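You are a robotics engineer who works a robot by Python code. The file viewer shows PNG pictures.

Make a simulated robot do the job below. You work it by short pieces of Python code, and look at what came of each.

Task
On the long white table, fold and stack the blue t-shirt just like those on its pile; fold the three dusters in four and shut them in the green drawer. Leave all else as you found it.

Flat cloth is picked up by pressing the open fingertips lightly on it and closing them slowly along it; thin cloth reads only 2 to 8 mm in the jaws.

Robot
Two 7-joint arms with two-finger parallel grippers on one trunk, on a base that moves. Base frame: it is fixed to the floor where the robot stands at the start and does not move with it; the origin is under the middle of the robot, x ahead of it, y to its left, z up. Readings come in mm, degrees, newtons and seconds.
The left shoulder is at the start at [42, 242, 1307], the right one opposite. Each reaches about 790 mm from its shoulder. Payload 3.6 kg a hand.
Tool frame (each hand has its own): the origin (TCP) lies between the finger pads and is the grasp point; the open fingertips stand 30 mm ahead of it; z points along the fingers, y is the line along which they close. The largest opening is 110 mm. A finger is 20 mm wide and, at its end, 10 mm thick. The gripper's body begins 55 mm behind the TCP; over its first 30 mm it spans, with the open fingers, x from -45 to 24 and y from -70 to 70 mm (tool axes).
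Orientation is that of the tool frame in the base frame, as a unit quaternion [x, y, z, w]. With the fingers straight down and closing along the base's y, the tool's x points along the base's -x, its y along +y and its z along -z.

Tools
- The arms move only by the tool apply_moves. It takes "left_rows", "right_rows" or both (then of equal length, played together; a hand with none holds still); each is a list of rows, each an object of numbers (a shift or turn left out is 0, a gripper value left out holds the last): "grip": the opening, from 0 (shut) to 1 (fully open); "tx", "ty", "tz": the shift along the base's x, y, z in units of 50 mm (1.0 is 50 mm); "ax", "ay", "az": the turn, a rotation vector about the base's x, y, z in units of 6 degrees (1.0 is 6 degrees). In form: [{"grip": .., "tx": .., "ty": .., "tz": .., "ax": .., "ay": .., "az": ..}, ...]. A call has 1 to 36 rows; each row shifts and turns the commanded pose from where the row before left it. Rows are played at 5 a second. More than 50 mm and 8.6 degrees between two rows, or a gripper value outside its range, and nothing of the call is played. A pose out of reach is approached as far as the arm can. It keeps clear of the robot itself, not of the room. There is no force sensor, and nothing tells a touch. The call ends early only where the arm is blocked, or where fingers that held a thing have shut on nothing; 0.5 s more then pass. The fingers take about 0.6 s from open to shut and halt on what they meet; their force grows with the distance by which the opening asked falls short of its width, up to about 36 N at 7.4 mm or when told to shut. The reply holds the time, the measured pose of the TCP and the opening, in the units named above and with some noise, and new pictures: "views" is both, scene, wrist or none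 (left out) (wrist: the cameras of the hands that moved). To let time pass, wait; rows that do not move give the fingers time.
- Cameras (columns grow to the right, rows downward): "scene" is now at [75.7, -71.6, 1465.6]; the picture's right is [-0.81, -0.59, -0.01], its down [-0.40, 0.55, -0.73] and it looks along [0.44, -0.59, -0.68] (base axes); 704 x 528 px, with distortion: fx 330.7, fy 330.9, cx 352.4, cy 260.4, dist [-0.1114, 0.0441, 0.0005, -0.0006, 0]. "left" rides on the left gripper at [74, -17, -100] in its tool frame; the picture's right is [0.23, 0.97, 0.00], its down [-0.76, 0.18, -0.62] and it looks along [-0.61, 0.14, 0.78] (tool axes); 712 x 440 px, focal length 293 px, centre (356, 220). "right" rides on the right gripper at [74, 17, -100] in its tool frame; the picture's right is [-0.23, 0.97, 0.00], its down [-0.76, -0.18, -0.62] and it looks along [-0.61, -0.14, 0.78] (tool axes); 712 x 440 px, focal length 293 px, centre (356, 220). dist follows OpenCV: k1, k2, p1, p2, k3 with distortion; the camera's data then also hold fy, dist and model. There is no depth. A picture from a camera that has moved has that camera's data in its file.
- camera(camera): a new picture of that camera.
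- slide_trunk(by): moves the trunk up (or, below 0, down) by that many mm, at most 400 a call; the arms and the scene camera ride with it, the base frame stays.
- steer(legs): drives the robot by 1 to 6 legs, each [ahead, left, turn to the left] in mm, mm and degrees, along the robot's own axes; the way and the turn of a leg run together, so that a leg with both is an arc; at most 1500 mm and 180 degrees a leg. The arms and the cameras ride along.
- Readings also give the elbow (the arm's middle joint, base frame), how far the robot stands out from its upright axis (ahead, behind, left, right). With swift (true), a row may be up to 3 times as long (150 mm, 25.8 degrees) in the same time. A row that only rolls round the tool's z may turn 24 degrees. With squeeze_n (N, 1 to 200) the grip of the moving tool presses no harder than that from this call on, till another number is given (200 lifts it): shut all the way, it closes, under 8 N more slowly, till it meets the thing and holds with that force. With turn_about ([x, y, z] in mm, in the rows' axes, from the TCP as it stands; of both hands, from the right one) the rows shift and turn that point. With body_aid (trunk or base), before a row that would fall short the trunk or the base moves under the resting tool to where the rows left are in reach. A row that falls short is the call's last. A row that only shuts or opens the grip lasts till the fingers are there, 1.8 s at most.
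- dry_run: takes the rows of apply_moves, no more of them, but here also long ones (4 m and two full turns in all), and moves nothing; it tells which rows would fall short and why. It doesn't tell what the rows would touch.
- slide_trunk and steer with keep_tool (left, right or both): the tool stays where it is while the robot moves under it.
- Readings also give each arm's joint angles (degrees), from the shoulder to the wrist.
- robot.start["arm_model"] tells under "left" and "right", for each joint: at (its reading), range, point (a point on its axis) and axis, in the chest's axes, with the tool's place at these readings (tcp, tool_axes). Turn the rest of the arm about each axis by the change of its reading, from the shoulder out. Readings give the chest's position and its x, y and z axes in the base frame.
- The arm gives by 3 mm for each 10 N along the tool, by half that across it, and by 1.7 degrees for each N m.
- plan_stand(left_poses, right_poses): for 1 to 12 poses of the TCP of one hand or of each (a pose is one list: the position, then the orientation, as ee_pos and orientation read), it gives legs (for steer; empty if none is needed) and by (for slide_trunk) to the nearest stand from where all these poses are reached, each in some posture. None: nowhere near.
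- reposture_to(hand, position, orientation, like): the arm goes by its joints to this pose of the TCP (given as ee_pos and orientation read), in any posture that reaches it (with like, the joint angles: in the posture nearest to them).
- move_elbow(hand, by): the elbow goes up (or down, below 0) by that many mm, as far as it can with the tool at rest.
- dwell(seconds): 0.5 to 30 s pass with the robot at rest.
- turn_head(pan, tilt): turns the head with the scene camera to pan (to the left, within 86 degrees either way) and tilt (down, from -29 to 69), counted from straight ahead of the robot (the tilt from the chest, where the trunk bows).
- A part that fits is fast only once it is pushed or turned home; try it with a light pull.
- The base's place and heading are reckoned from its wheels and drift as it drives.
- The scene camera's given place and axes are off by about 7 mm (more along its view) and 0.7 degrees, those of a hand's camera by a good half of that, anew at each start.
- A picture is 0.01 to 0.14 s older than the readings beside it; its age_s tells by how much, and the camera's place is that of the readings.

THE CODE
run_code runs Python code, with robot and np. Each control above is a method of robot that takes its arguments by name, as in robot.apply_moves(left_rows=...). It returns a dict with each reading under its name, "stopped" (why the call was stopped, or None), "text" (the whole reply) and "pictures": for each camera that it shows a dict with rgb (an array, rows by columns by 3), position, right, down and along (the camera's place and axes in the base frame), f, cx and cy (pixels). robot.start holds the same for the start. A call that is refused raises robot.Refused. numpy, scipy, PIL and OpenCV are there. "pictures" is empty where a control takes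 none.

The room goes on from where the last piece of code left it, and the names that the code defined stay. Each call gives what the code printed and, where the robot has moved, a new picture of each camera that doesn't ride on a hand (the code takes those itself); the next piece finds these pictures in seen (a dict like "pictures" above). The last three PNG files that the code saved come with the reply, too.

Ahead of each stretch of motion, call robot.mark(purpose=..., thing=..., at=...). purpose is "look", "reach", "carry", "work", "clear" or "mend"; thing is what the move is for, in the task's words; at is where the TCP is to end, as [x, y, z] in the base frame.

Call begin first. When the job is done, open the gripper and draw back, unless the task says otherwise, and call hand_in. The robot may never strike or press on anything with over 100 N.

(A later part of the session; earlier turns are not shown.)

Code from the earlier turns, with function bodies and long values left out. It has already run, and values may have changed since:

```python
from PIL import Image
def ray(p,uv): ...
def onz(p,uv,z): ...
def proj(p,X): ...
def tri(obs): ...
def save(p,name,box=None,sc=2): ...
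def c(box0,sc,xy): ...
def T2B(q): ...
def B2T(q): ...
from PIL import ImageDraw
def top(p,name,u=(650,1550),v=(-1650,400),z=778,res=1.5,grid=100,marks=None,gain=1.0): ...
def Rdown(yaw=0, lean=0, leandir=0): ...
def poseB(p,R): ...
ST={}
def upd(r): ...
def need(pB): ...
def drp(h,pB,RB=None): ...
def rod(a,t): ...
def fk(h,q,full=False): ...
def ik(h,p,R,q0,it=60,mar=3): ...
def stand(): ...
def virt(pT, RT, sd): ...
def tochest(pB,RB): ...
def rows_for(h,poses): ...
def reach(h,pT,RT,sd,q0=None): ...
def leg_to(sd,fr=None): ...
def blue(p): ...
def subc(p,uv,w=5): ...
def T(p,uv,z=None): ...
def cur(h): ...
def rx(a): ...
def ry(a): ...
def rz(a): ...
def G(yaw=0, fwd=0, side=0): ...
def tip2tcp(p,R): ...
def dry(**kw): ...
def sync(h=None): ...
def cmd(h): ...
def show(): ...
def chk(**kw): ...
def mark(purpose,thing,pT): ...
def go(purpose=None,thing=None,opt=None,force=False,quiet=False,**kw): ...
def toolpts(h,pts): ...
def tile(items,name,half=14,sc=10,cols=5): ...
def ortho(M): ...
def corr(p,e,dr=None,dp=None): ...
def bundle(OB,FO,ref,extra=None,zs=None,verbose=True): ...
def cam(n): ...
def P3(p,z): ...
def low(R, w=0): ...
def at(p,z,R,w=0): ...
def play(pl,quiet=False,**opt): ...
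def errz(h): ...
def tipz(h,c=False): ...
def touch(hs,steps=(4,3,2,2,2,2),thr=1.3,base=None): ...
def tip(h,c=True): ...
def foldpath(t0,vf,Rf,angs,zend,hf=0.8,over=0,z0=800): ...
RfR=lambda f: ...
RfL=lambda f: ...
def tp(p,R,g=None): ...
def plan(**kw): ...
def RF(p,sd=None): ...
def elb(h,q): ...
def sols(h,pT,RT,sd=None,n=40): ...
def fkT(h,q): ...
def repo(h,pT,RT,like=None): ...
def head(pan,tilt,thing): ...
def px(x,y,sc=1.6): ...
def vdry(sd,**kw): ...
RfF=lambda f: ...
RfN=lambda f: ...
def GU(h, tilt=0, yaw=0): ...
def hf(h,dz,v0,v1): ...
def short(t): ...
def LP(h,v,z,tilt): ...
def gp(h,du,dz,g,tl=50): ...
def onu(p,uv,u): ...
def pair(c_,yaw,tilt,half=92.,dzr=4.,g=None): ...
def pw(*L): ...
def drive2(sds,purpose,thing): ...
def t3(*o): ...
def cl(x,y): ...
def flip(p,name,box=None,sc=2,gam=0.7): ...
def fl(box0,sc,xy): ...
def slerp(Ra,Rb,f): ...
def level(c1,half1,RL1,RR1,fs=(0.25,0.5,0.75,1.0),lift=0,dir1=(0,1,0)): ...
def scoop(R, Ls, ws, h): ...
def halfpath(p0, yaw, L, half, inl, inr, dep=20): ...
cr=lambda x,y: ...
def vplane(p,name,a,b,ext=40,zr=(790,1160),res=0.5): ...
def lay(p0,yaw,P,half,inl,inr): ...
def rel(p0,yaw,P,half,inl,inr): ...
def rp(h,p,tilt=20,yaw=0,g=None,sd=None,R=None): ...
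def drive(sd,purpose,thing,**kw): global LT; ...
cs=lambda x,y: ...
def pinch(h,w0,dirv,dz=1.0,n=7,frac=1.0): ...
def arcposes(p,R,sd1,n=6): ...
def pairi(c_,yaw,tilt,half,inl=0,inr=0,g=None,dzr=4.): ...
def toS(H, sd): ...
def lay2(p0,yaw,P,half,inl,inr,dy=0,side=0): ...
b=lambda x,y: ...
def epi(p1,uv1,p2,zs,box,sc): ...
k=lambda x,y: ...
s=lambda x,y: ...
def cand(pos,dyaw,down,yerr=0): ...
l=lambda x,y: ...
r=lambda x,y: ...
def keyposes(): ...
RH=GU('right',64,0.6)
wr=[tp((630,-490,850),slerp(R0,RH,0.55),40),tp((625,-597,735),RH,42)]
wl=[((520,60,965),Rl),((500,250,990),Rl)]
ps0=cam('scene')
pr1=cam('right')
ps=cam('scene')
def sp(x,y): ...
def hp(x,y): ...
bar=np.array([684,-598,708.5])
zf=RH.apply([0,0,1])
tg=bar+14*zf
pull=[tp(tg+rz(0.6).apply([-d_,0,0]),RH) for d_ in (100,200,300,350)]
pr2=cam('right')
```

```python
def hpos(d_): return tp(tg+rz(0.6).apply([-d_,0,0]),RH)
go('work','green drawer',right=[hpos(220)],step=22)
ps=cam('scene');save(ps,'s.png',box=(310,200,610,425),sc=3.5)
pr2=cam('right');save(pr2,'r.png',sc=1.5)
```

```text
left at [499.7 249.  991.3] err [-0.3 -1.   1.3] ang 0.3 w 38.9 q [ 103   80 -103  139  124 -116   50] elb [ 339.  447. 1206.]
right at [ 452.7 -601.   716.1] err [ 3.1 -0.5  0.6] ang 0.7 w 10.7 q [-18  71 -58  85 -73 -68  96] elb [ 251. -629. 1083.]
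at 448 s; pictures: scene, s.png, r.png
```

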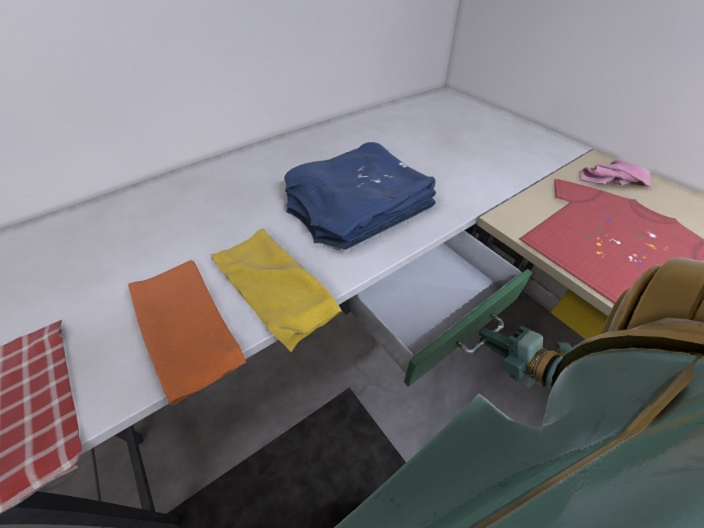

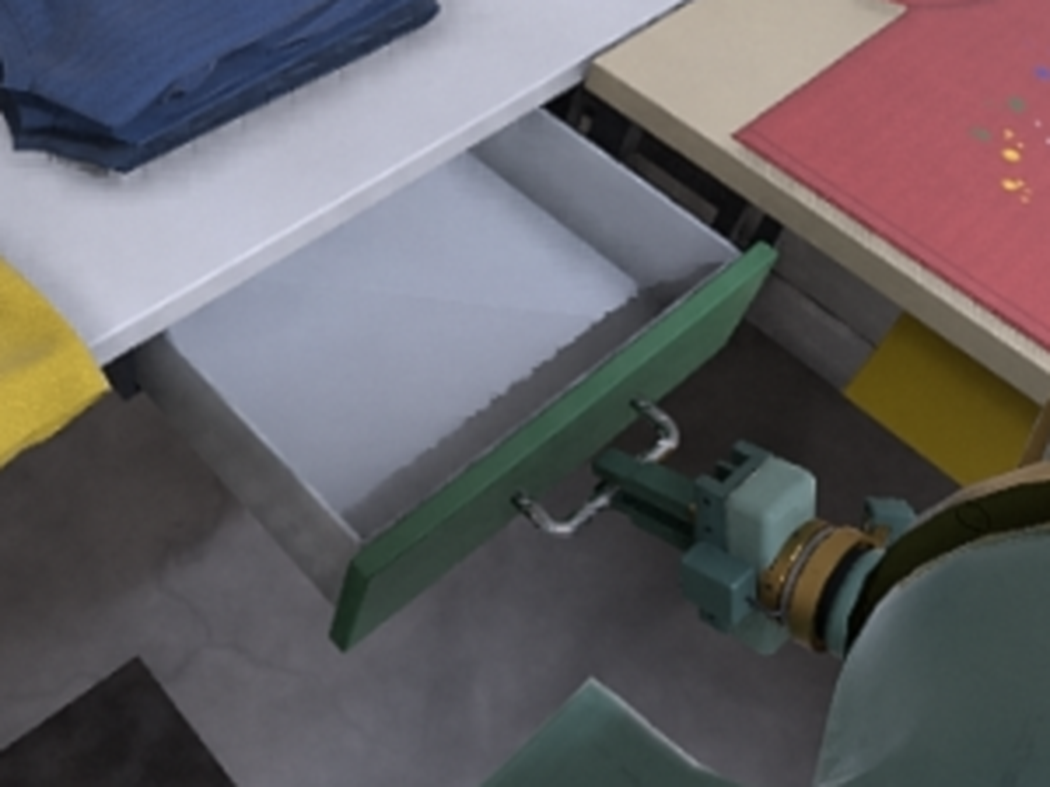

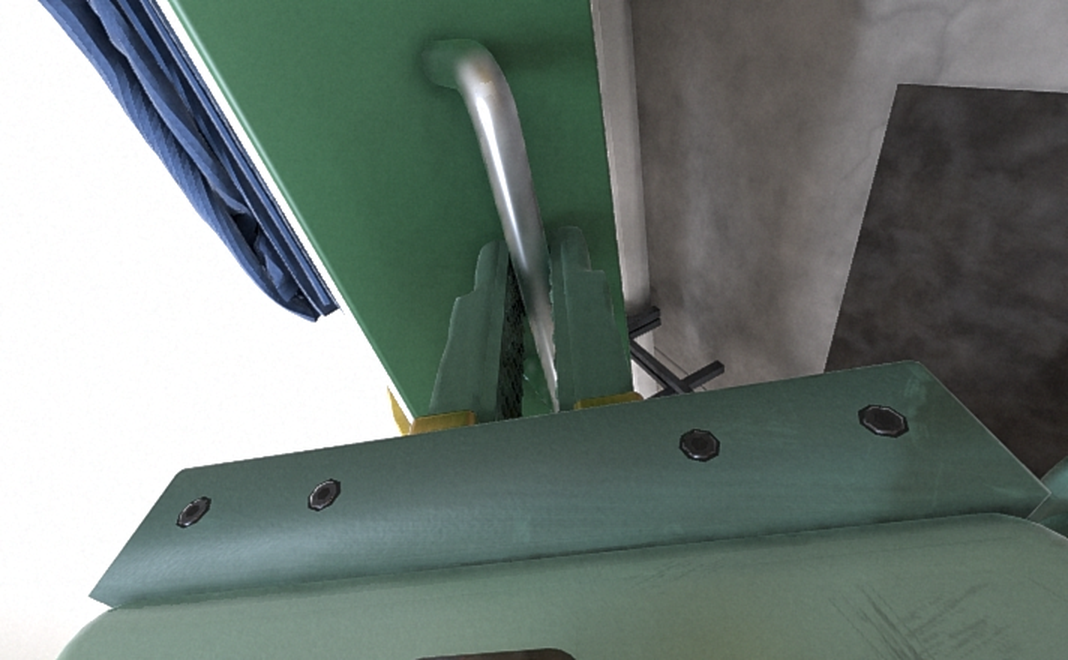

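```python
for d_ in (260,295,325):
    ok=go('work','green drawer',right=[hpos(d_)],step=12,quiet=True)
    e_=cur('right')[0]-cmd('right')[0]
    print(d_,ok,cur('right')[0].round(1),e_.round(1),ST['right_gripper_width'])
    if not ok or e_[0]>6 or ST['right_gripper_width']<9: break
ps=cam('scene');save(ps,'s.png',box=(310,200,610,425),sc=3.5)
pr2=cam('right');save(pr2,'r.png',sc=1.5)
```

```text
260 True [ 413.4 -601.5  716.6] [ 3.7 -0.6  1.1] 10.7
295 True [ 378.1 -602.1  716.4] [ 3.5 -0.9  0.9] 10.7
325 True [ 355.2 -602.1  716.5] [10.6 -0.5  1. ] 10.7
at 452 s; pictures: scene, s.png, r.png
```

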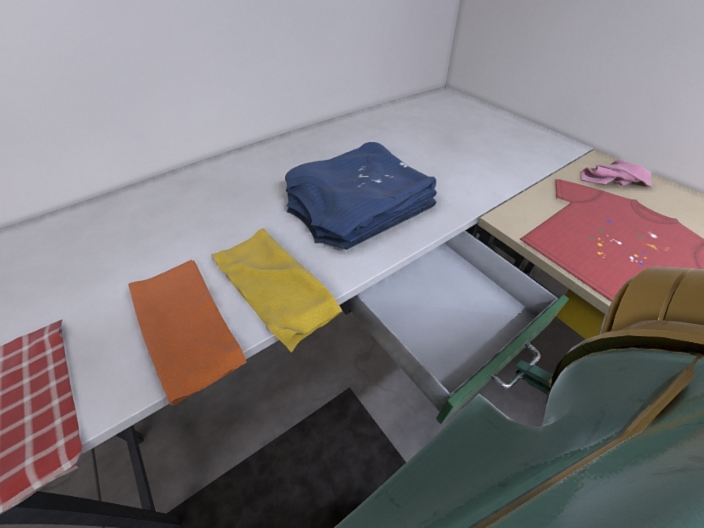

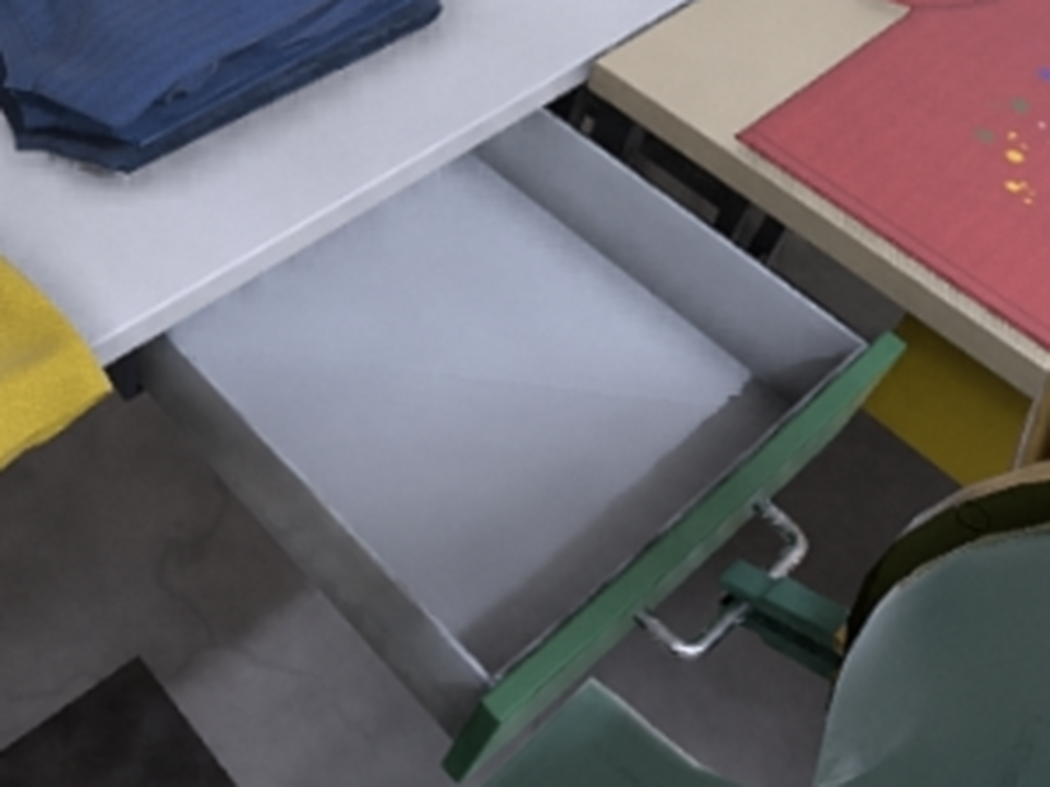

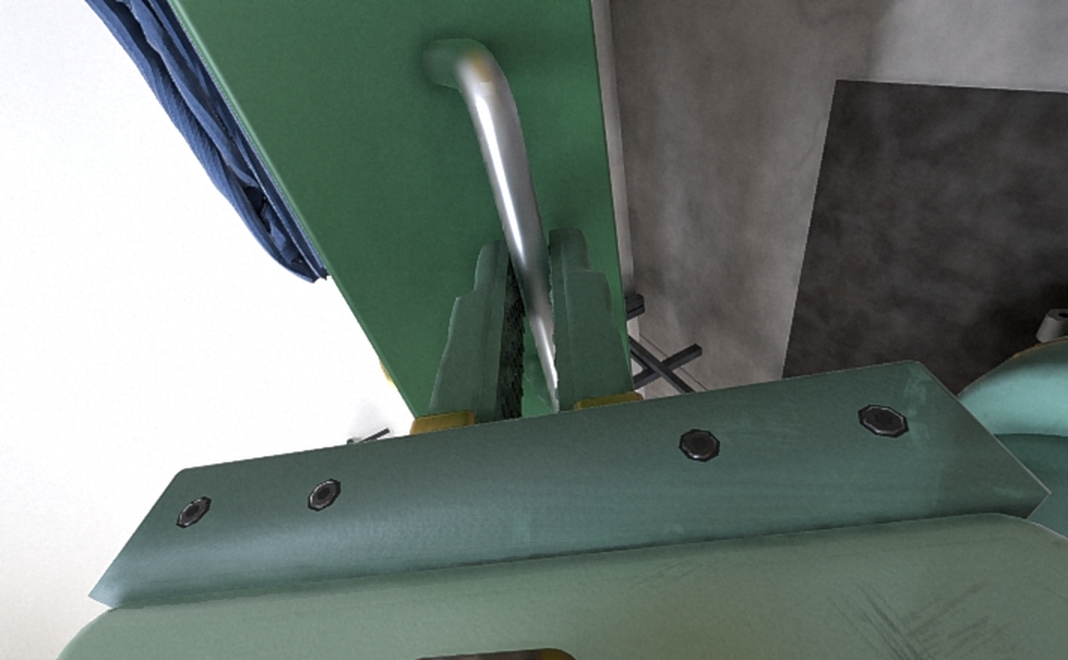

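```python
go('clear','green drawer handle',right=[hpos(315)[:2]+(36,)])
ps=cam('scene');psD=ps
def sp(x,y): return (310+x/3.5-0.36,200+y/3.5-0.36)
print('cam',B2T(ps['position']).round())
print('front top-left outer',onu(ps,sp(497,718),402).round(),'front bottom-left',onu(ps,sp(458,782),402).round(),'front top right',onu(ps,sp(905,345),402).round())
for u_ in (420,424):
    print(u_,'left wall top at front',onu(ps,sp(492,682),u_).round(),'right wall top at front',onu(ps,sp(864,346),u_).round())
for z in (740,745,750): print(z,[T(ps,sp(*xy),z).round()[:2] for xy in[(492,682),(330,515),(168,333),(864,346),(700,222),(543,107)]])
for z in (665,670,675,680): print(z,[T(ps,sp(*xy),z).round()[:2] for xy in[(785,400),(650,297),(475,155)]])
save(ps,'s.png',box=(310,200,610,425),sc=3.5)
```

```text
left at [498.8 249.7 991.1] err [-1.2 -0.3  1.1] ang 0.3 w 38.9 q [ 103   80 -103  139  124 -116   50] elb [ 339.  447. 1206.]
right at [ 351.8 -601.6  717.2] err [-2.9 -0.2  1.7] ang 0.2 w 35.7 q [-30  68 -59  81 -72 -84 104] elb [ 218. -623. 1084.]
cam [ 347. -150. 1357.]
front top-left outer [ 402. -384.  819.] front bottom-left [ 402. -391.  706.] front top right [ 402. -717.  841.]
420 left wall top at front [ 420. -411.  782.] right wall top at front [ 420. -725.  813.]
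424 left wall top at front [ 424. -425.  751.] right wall top at front [ 424. -756.  784.]
740 [array([ 425., -430.]), array([ 553., -425.]), array([ 717., -426.]), array([ 430., -803.]), array([ 569., -804.]), array([ 723., -803.])]
745 [array([ 425., -428.]), array([ 551., -423.]), array([ 714., -424.]), array([ 429., -797.]), array([ 567., -798.]), array([ 720., -798.])]
750 [array([ 424., -425.]), array([ 550., -421.]), array([ 711., -422.]), array([ 429., -792.]), array([ 565., -793.]), array([ 717., -793.])]
665 [array([ 449., -788.]), array([ 570., -784.]), array([ 761., -786.])]
670 [array([ 448., -784.]), array([ 569., -779.]), array([ 758., -781.])]
675 [array([ 447., -779.]), array([ 567., -775.]), array([ 755., -777.])]
680 [array([ 446., -774.]), array([ 566., -770.]), array([ 752., -772.])]
at 453 s; pictures: scene, s.png
```

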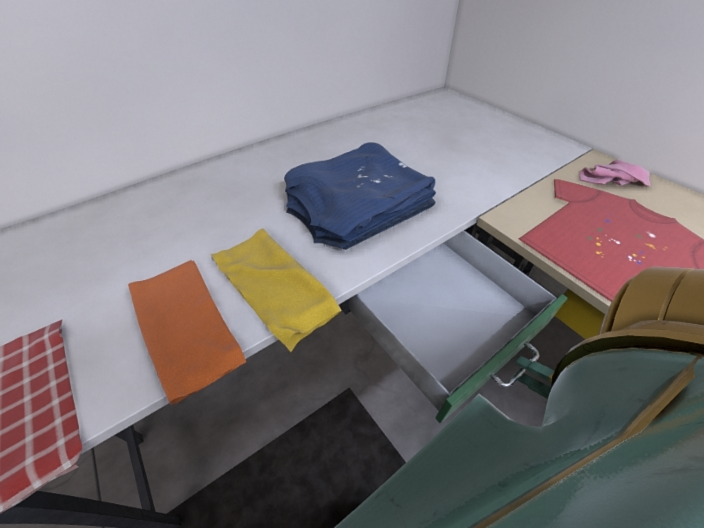

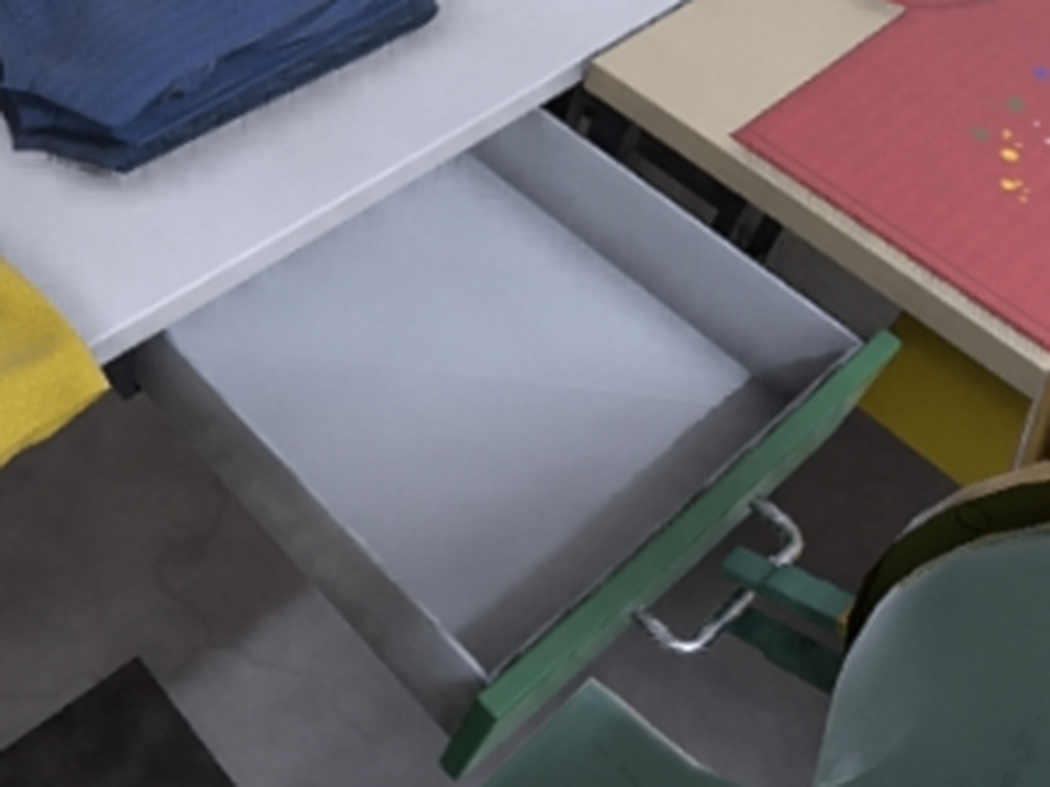

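```python
top(ps,'t.png',u=(620,1020),v=(-380,30),z=802,res=0.45,grid=25)
RY=GU('right',55,5)
way=[tp((352,-601,716),RH,36),tp((345,-590,800),RH,36),tp((450,-480,862),slerp(RH,RY,0.5),40),tp((590,-315,830),RY,44),tp((635,-290,800),RY,44)]
print(chk(right=way))
sd=stand()
rest=[tp((697,-286,803),RY),tp((700,-286,900),GU('right',40,0)),tp((690,-300,1050),GU('right',25,-10)),tp((650,-350,1130),GU('right',18,-30)),tp((590,-480,1110),GU('right',12,-70)),tp((570,-575,1010),GU('right',10,-90)),tp((570,-770,795),GU('right',4,-90)),tp((570,-630,684),GU('right',28,-90)),tp((570,-590,684),GU('right',0,-90)),tp((570,-590,850),GU('right',0,-90))]
print(vdry(sd,right=way+rest))
```

```text
('every row is in reach', 16)
every row is in reach
at 453 s; pictures: scene, t.png
```

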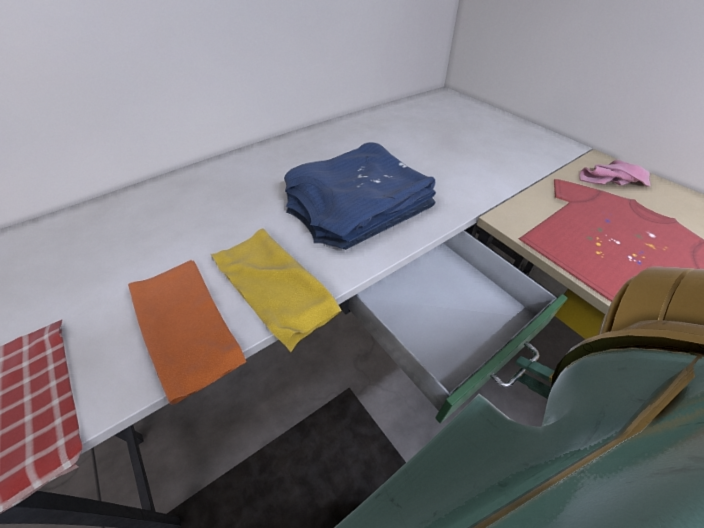

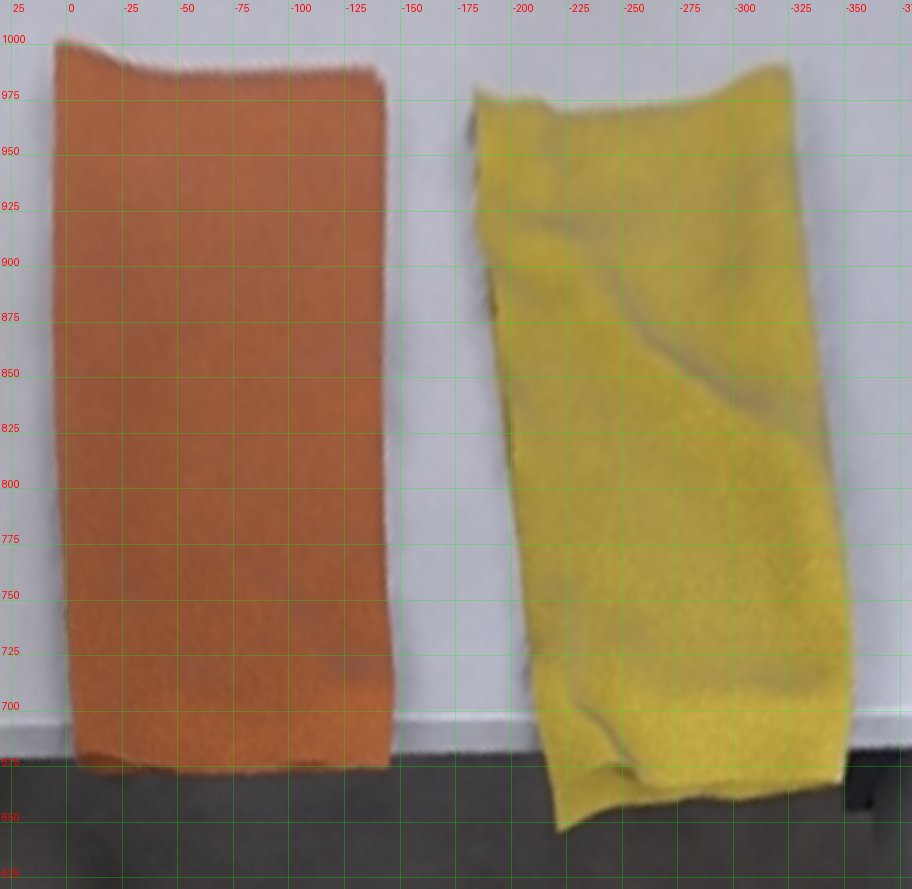

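```python
go('reach','yellow duster',right=way)
pr1=cam('right');save(pr1,'r.png',sc=1.8)
ps=cam('scene')
```

```text
left at [498.9 249.8 991.1] err [-1.1 -0.2  1.1] ang 0.3 w 38.9 q [ 103   80 -103  139  123 -116   50] elb [ 339.  447. 1207.]
right at [ 608.3 -291.7  819.1] err [-2.2  0.5  1.9] ang 0.2 w 44.7 q [  4  45 -49 125  -7 -69   0] elb [ 296. -544.  968.]
at 457 s; pictures: scene, r.png
```

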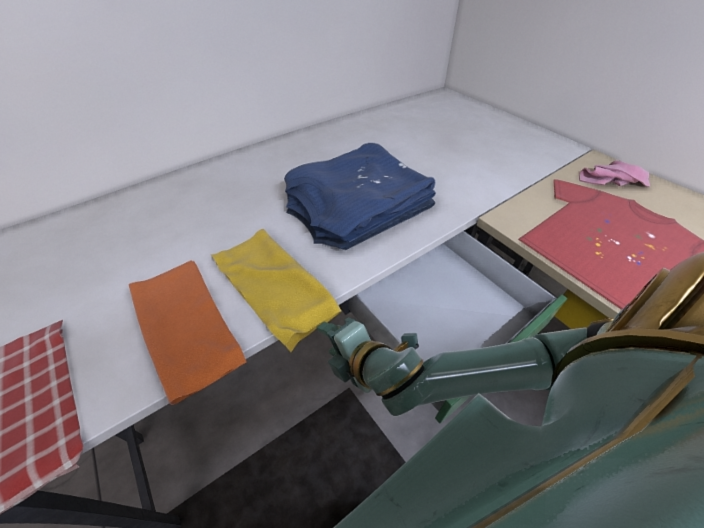

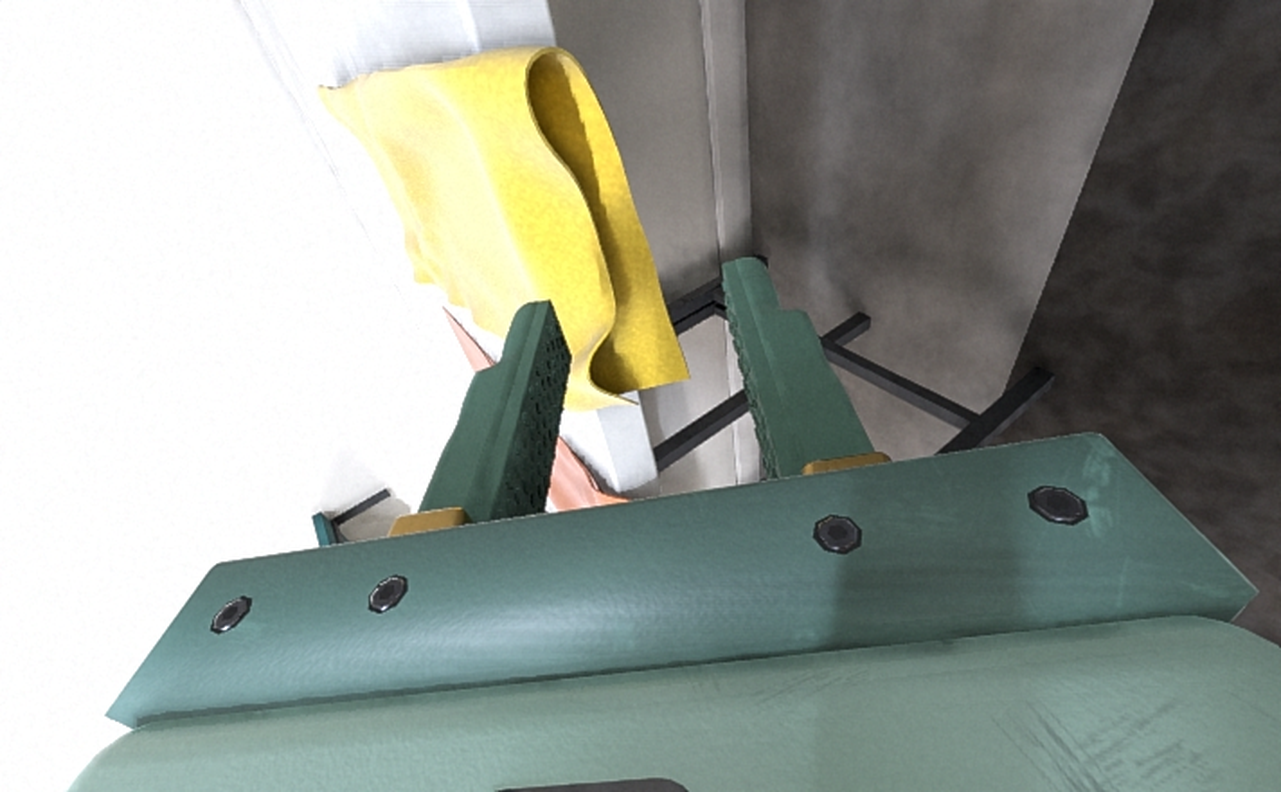

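```python
def onv(p,uv,v):
    r_=B2T(ray(p,uv)[0]);c_=B2T(np.array(p['position']));return c_+(v-c_[1])/r_[1]*r_
def px(p,X): return proj(p,T2B(np.array(X,float).reshape(-1,3)))
def ovl(p,name,lines,box=None,sc=2):
    im=Image.fromarray(p['rgb']);box=box or (0,0,im.width,im.height);im=im.crop(box);im=im.resize((int(im.width*sc),int(im.height*sc)),Image.LANCZOS);d=ImageDraw.Draw(im)
    for X,col in lines:
        q=(px(p,X)+0.5-np.array(box[:2]))*sc
        if len(q)>1: d.line([tuple(a) for a in q],fill=col)
        else: d.ellipse([q[0,0]-3,q[0,1]-3,q[0,0]+3,q[0,1]+3],outline=col)
    im.save(name)
def gridv(v,us,zs): return [([(u_,v,zs[0]),(u_,v,zs[-1])],'blue' if u_%50 else 'red') for u_ in us]+[([(us[0],v,z_),(us[-1],v,z_)],'blue' if z_%50 else 'red') for z_ in zs]
ue=lambda v: 695-0.0105*v
edge=[([(ue(v_),v_,z_) for v_ in np.linspace(-380,-100,8)],'green') for z_ in (801,776)]
ovl(pr1,'r.png',gridv(-287,range(650,711,10),range(770,831,10))+edge,box=(200,0,440,290),sc=3.6)
cs=px(ps,[(647,-221,802)])[0]
print('corner',t3((ps,cs),(pr1,hp(689,378))))
```

```text
corner (array([ 664., -225.,  769.]), [0.6, 0.6])
at 457 s; pictures: r.png
```

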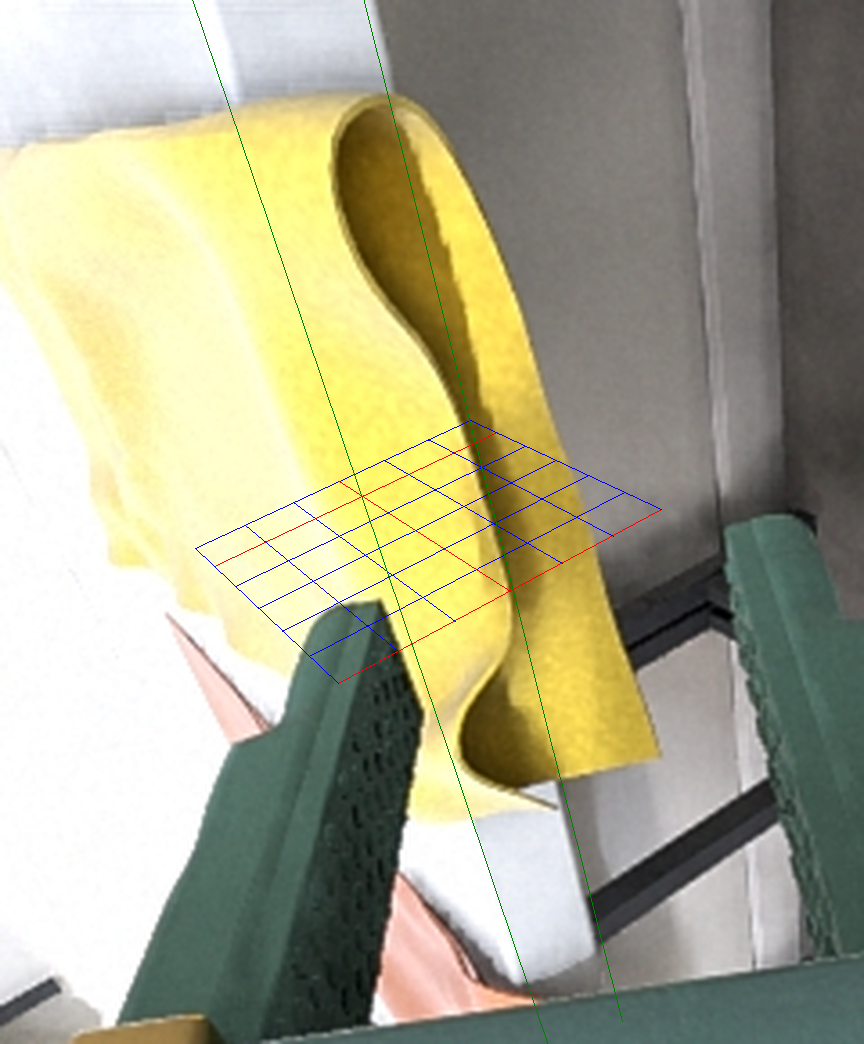

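```python
Ls=[(655,-287,766),(688,-285,764),(692,-284,785),(693,-284,800)]
sc_=scoop(RY,Ls,[66,70,44,18],'right')
last=sc_[-1]
go('reach','yellow duster',right=sc_,step=14)
go('reach','yellow duster',right=[(last[0],last[1],0)])
pr2=cam('right');save(pr2,'r.png',box=(200,0,520,320),sc=3)
print(tip('right',False))
```

```text
left at [498.9 249.8 991.1] err [-1.1 -0.2  1.1] ang 0.3 w 38.9 q [ 103   80 -103  139  123 -116   50] elb [ 339.  447. 1207.]
right at [ 671.6 -285.6  826.9] err [-2.   0.1  2.3] ang 0.2 w 17.7 q [ 15  41 -48 117   3 -68  -7] elb [ 337. -526.  960.]
left at [499.  249.8 991. ] err [-1.  -0.2  1. ] ang 0.3 w 38.9 q [ 103   80 -103  139  123 -116   50] elb [ 339.  447. 1207.]
right at [ 672.1 -285.6  826.7] err [-1.5  0.1  2.1] ang 0.2 w 3.3 q [ 15  41 -48 117   3 -68  -7] elb [ 339. -526.  960.]
[ 696.6 -283.4  809.5]
at 464 s; pictures: scene, r.png
```

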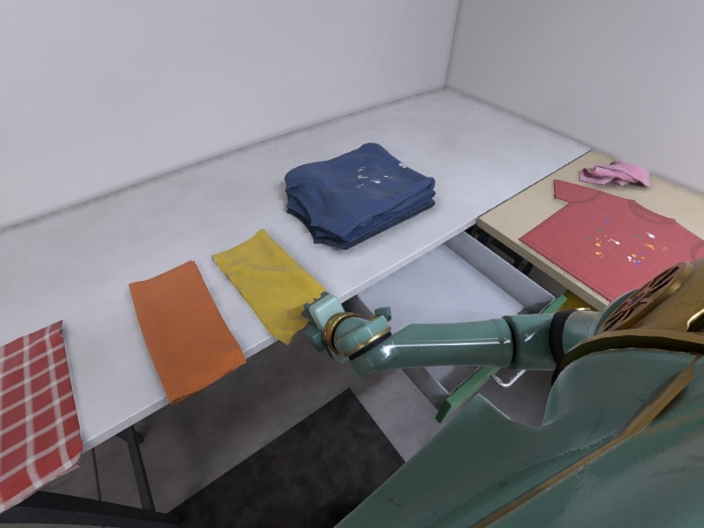

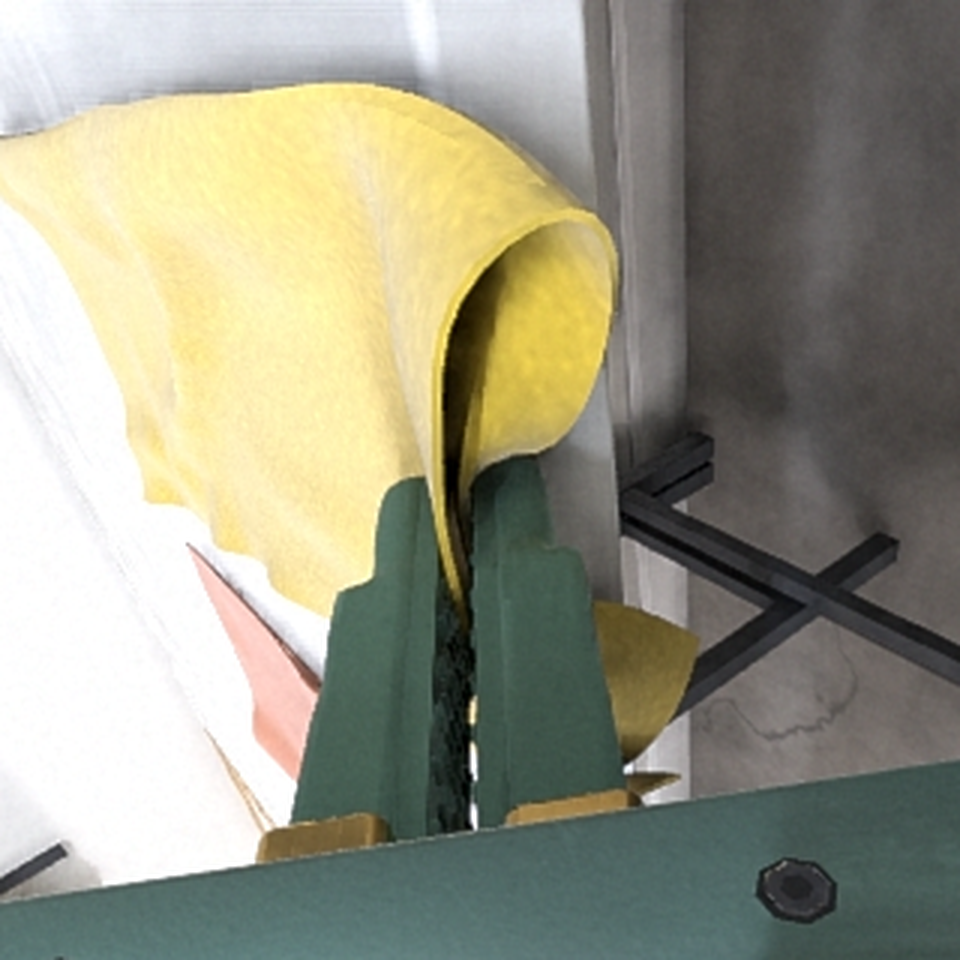

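```python
def RD(t): return GU('right',t,-89.4)
car=[tp((702,-283,860),GU('right',48,5)),tp((718,-282,960),GU('right',35,3)),tp((738,-280,1055),GU('right',23,0)),tp((730,-292,1105),GU('right',18,-8)),
     tp((660,-385,1110),GU('right',14,-42)),tp((590,-520,1080),GU('right',10,-78)),tp((572,-578,1000),RD(7))]
print(chk(right=car))
go('carry','yellow duster',right=car,step=32,astep=6.5)
pr2=cam('right');save(pr2,'r.png',sc=1.5)
ps=cam('scene');save(ps,'s.png',box=(290,130,610,425),sc=3.2)
```

```text
('every row is in reach', 21)
left at [499.  249.7 991.1] err [-1.  -0.3  1.1] ang 0.3 w 38.9 q [ 103   80 -103  139  124 -116   50] elb [ 339.  447. 1207.]
right at [ 569.8 -574.3 1030.6] err [-2.2  0.   0.8] ang 0.3 w 3.4 q [ 101   94  -92  119  124 -117   65] elb [ 299. -654. 1206.]
at 471 s; pictures: scene, r.png, s.png
```

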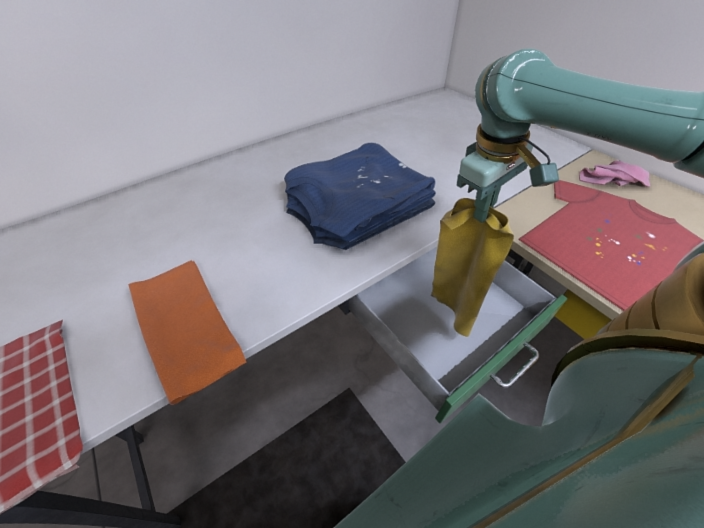

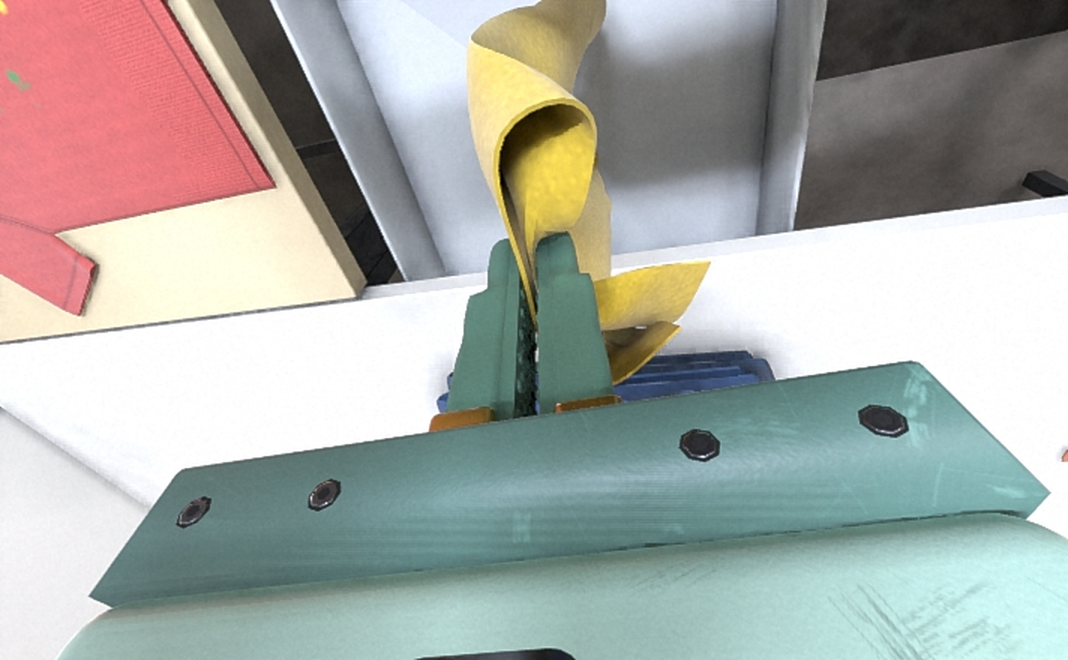

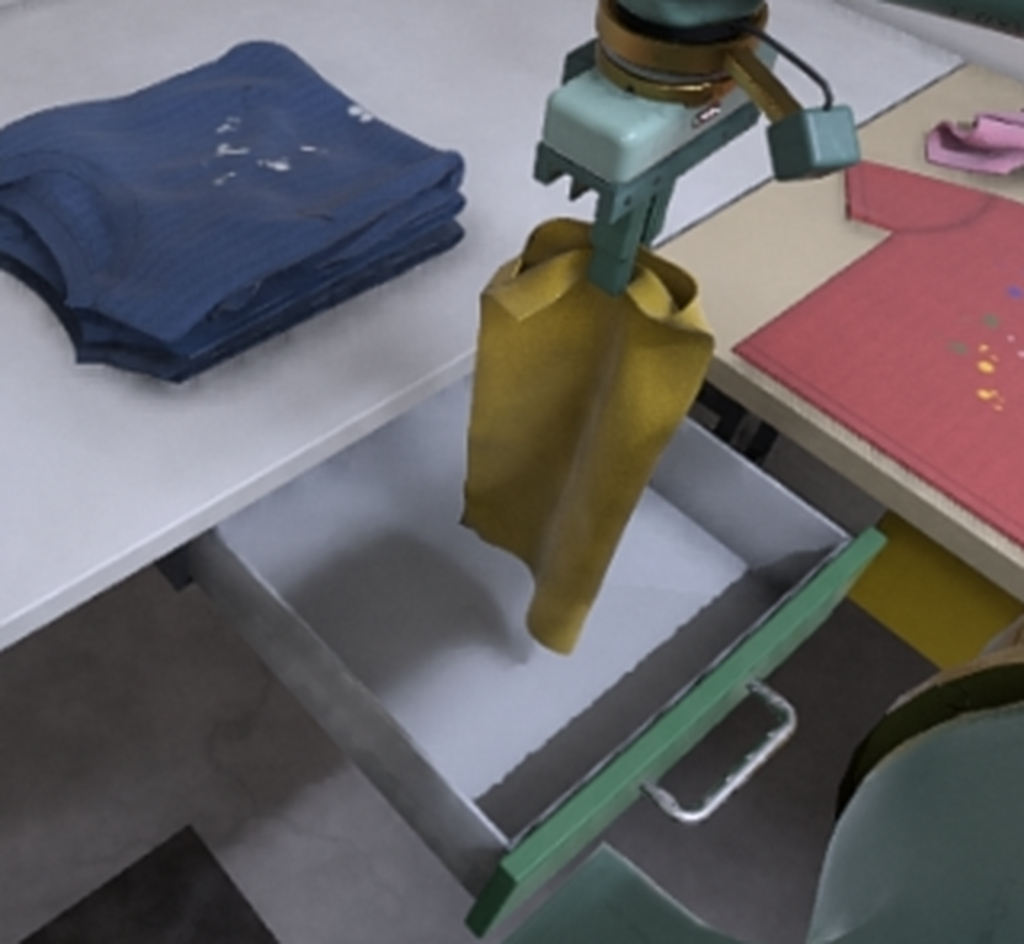

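```python
def sp(x,y): return (290+x/3.2-0.34,130+y/3.2-0.34)
for z in (700,715,730): print(z,[T(ps,sp(*xy),z).round()[:2] for xy in[(463,522),(530,565),(528,630),(568,655)]])
for v in (-560,-578,-595): print(v,[onv(ps,sp(*xy),v).round() for xy in[(463,522),(530,565),(528,630),(568,655)]])
flipimg=np.clip(pr2['rgb'].astype(float)*0.9,0,255).astype(np.uint8);save(flipimg,'r.png',box=(280,0,500,260),sc=4)
save(np.clip(ps['rgb']*1.5,0,255).astype(np.uint8),'s.png',box=(410,180,540,350),sc=6)
```

```text
700 [array([ 635., -604.]), array([ 575., -617.]), array([ 536., -573.]), array([ 505., -581.])]
715 [array([ 628., -594.]), array([ 570., -606.]), array([ 532., -563.]), array([ 501., -571.])]
730 [array([ 621., -583.]), array([ 565., -595.]), array([ 528., -554.]), array([ 497., -561.])]
-560 [array([ 607., -560.,  764.]), array([ 547., -560.,  780.]), array([ 530., -560.,  720.]), array([ 497., -560.,  732.])]
-578 [array([ 618., -578.,  738.]), array([ 556., -578.,  755.]), array([ 538., -578.,  692.]), array([ 503., -578.,  705.])]
-595 [array([ 629., -595.,  713.]), array([ 564., -595.,  731.]), array([ 546., -595.,  666.]), array([ 510., -595.,  679.])]
at 471 s; pictures: r.png, s.png
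```

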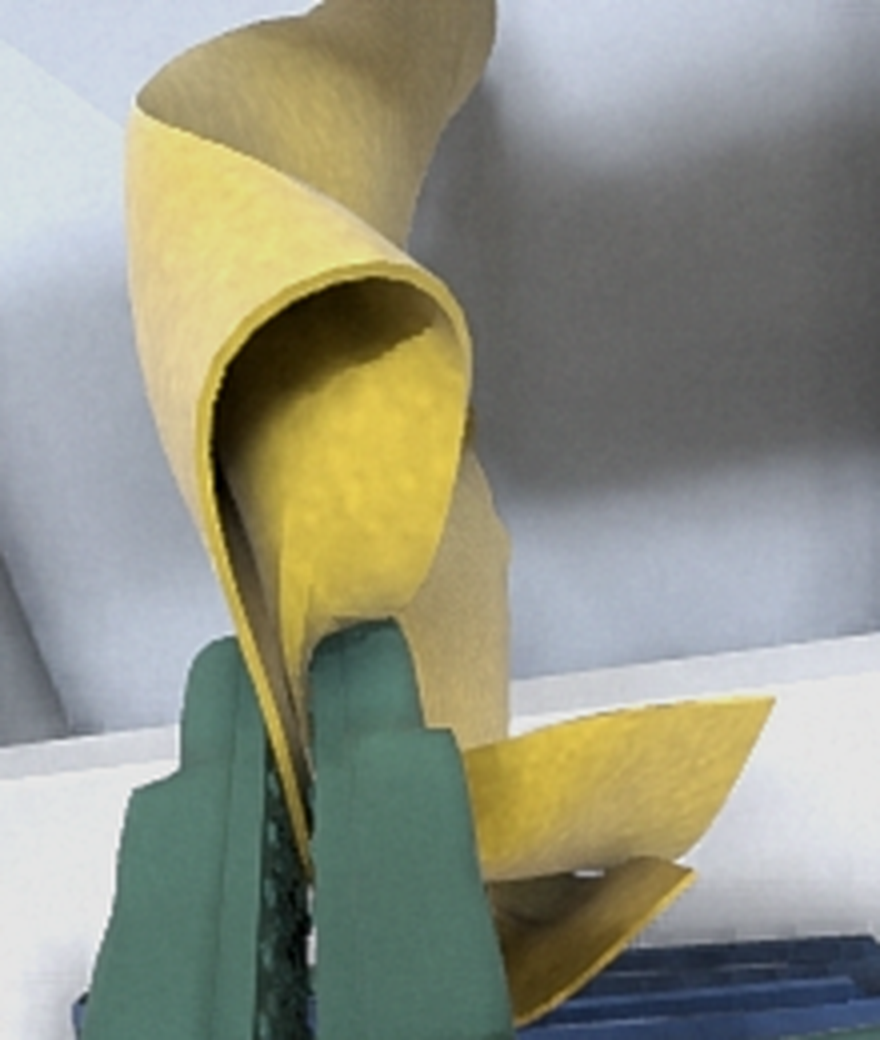

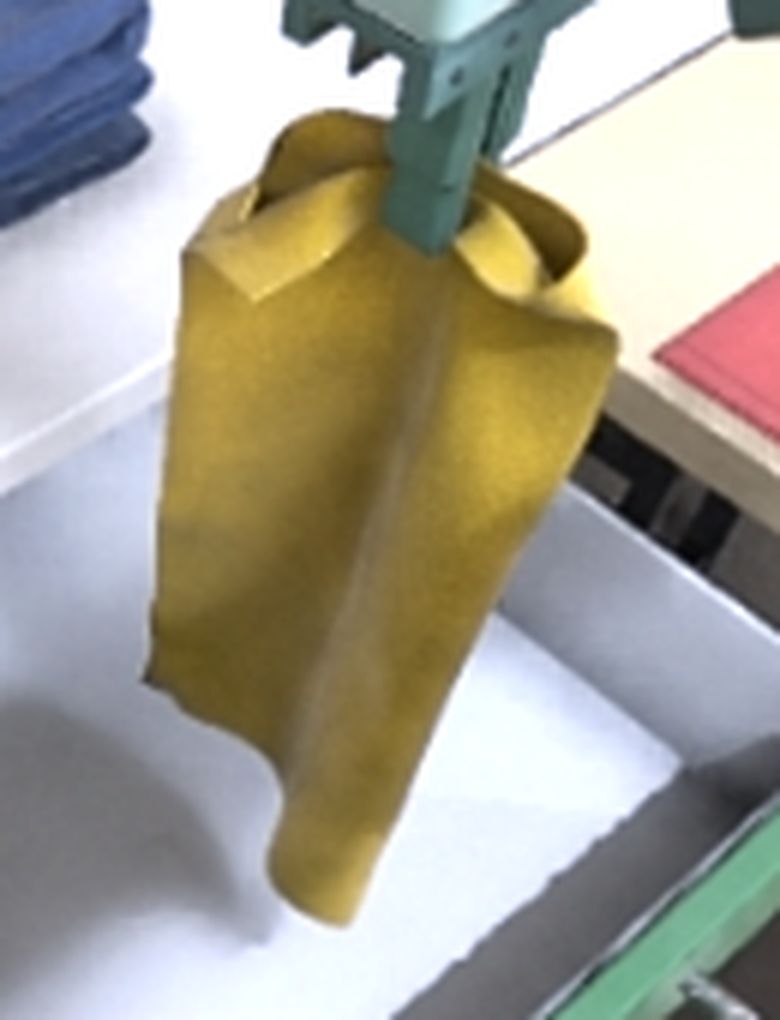

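```python
def hq(x,y): return (x/1.5-0.17,y/1.5-0.17)
def sD(x,y): return (310+x/3.5-0.36,200+y/3.5-0.36)
def plane(p,a,b):
    r1=B2T(ray(p,a)[0]);r2=B2T(ray(p,b)[0]);n_=np.cross(r1,r2);return n_/np.linalg.norm(n_),B2T(np.array(p['position']))
def isect(P1,P2,u_):
    A=np.array([P1[0][1:],P2[0][1:]]);b_=np.array([P[0]@P[1]-P[0][0]*u_ for P in(P1,P2)]);return np.linalg.solve(A,b_).round(1)
for u_ in (550,700):
    print('floor R',isect(plane(pr2,hq(338,0),hq(445,277)),plane(psD,sD(748,376),sD(473,153)),u_),'top R',isect(plane(pr2,hq(275,0),hq(402,283)),plane(psD,sD(860,344),sD(540,105)),u_),
      'top L',isect(plane(pr2,hq(826,0),hq(795,228)),plane(psD,sD(487,678),sD(165,330)),u_))
for z in (660,665,670,675): print(z,[T(pr2,hq(*xy),z).round()[:2] for xy in[(338,0),(445,277),(778,0),(757,232)]])
for z in (750,755,760): print(z,[T(pr2,hq(*xy),z).round()[:2] for xy in[(275,0),(402,283),(826,0),(795,228)]])
save(pr2,'r.png',sc=1.5)
```

```text
floor R [-783.3  666.2] top R [-786.3  755.1] top L [-416.7  764.4]
floor R [-786.6  664.1] top R [-795.6  746.9] top L [-414.1  766.3]
660 [array([ 474., -785.]), array([ 772., -790.]), array([ 553., -416.]), array([ 763., -413.])]
665 [array([ 475., -783.]), array([ 769., -787.]), array([ 553., -417.]), array([ 760., -415.])]
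670 [array([ 475., -780.]), array([ 766., -785.]), array([ 552., -418.]), array([ 758., -416.])]
675 [array([ 475., -778.]), array([ 763., -782.]), array([ 552., -420.]), array([ 755., -417.])]
750 [array([ 469., -787.]), array([ 720., -794.]), array([ 549., -412.]), array([ 713., -408.])]
755 [array([ 469., -784.]), array([ 717., -791.]), array([ 548., -413.]), array([ 710., -410.])]
760 [array([ 469., -781.]), array([ 714., -788.]), array([ 548., -415.]), array([ 707., -412.])]
at 471 s; pictures: r.png
```

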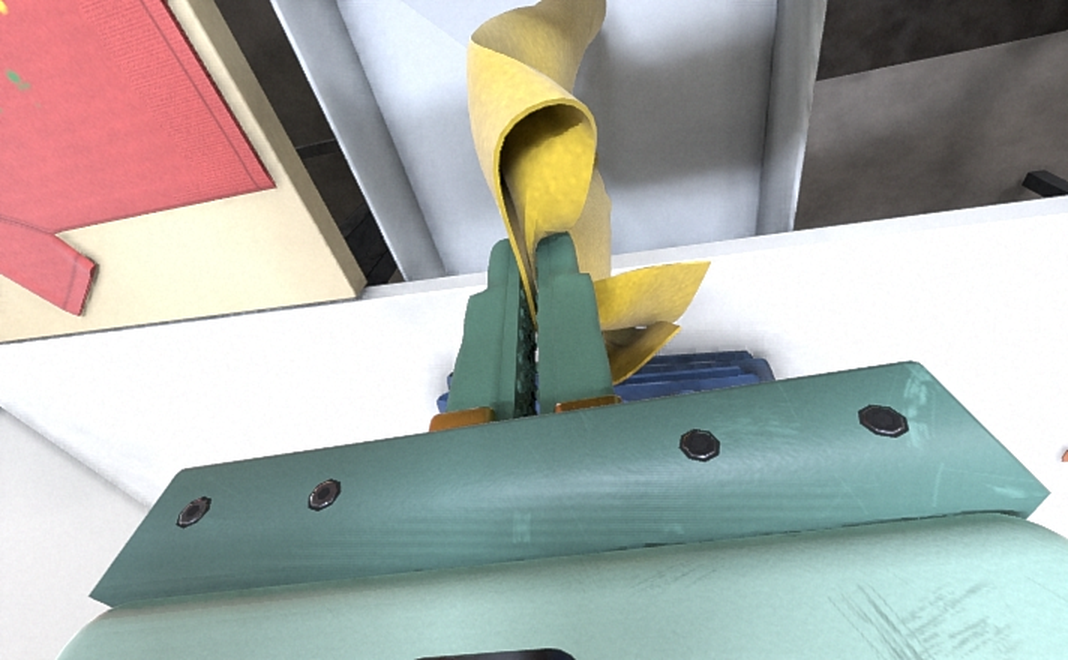

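```python
ZF=667.
def dl(P,vr,sg,uc=572,zf=ZF,yaw=0):
    # sg=+1: crease towards +v
    return [tp((uc+(q[4] if len(q)>4 else 0),vr+sg*q[0],zf+q[1]),GU('right',-sg*q[2],-89.4+yaw),q[3] if len(q)>3 else None) for q in P]
P1=[(-50,318,2),(-58,298,4),(-45,274,6),(15,240,10),(100,215,10),(135,165,6),(150,130,4)]
P2=[(148,110,8),(110,82,16),(68,50,25),(38,26,33),(28,16,35)]
print(chk(right=dl(P1,-598,1)),vdry(stand(),right=dl(P1+P2+[(-10,16,5),(-10,150,5)],-598,1)))
go('work','yellow duster',right=dl(P1,-598,1),step=22,astep=5)
pr2=cam('right');save(pr2,'r.png',sc=1.5)
ps=cam('scene');save(np.clip(ps['rgb']*1.3,0,255).astype(np.uint8),'s.png',box=(330,190,580,410),sc=4)
```

```text
('every row is in reach', 11) every row is in reach
left at [499.  249.8 991.1] err [-1.  -0.2  1.1] ang 0.3 w 38.9 q [ 103   80 -103  139  124 -116   50] elb [ 339.  447. 1207.]
right at [ 569.8 -449.5  828. ] err [-2.2  0.6  1.1] ang 0.2 w 3.4 q [  83   75 -112  116   90  -67   66] elb [ 393. -632. 1168.]
at 476 s; pictures: scene, r.png, s.png
```

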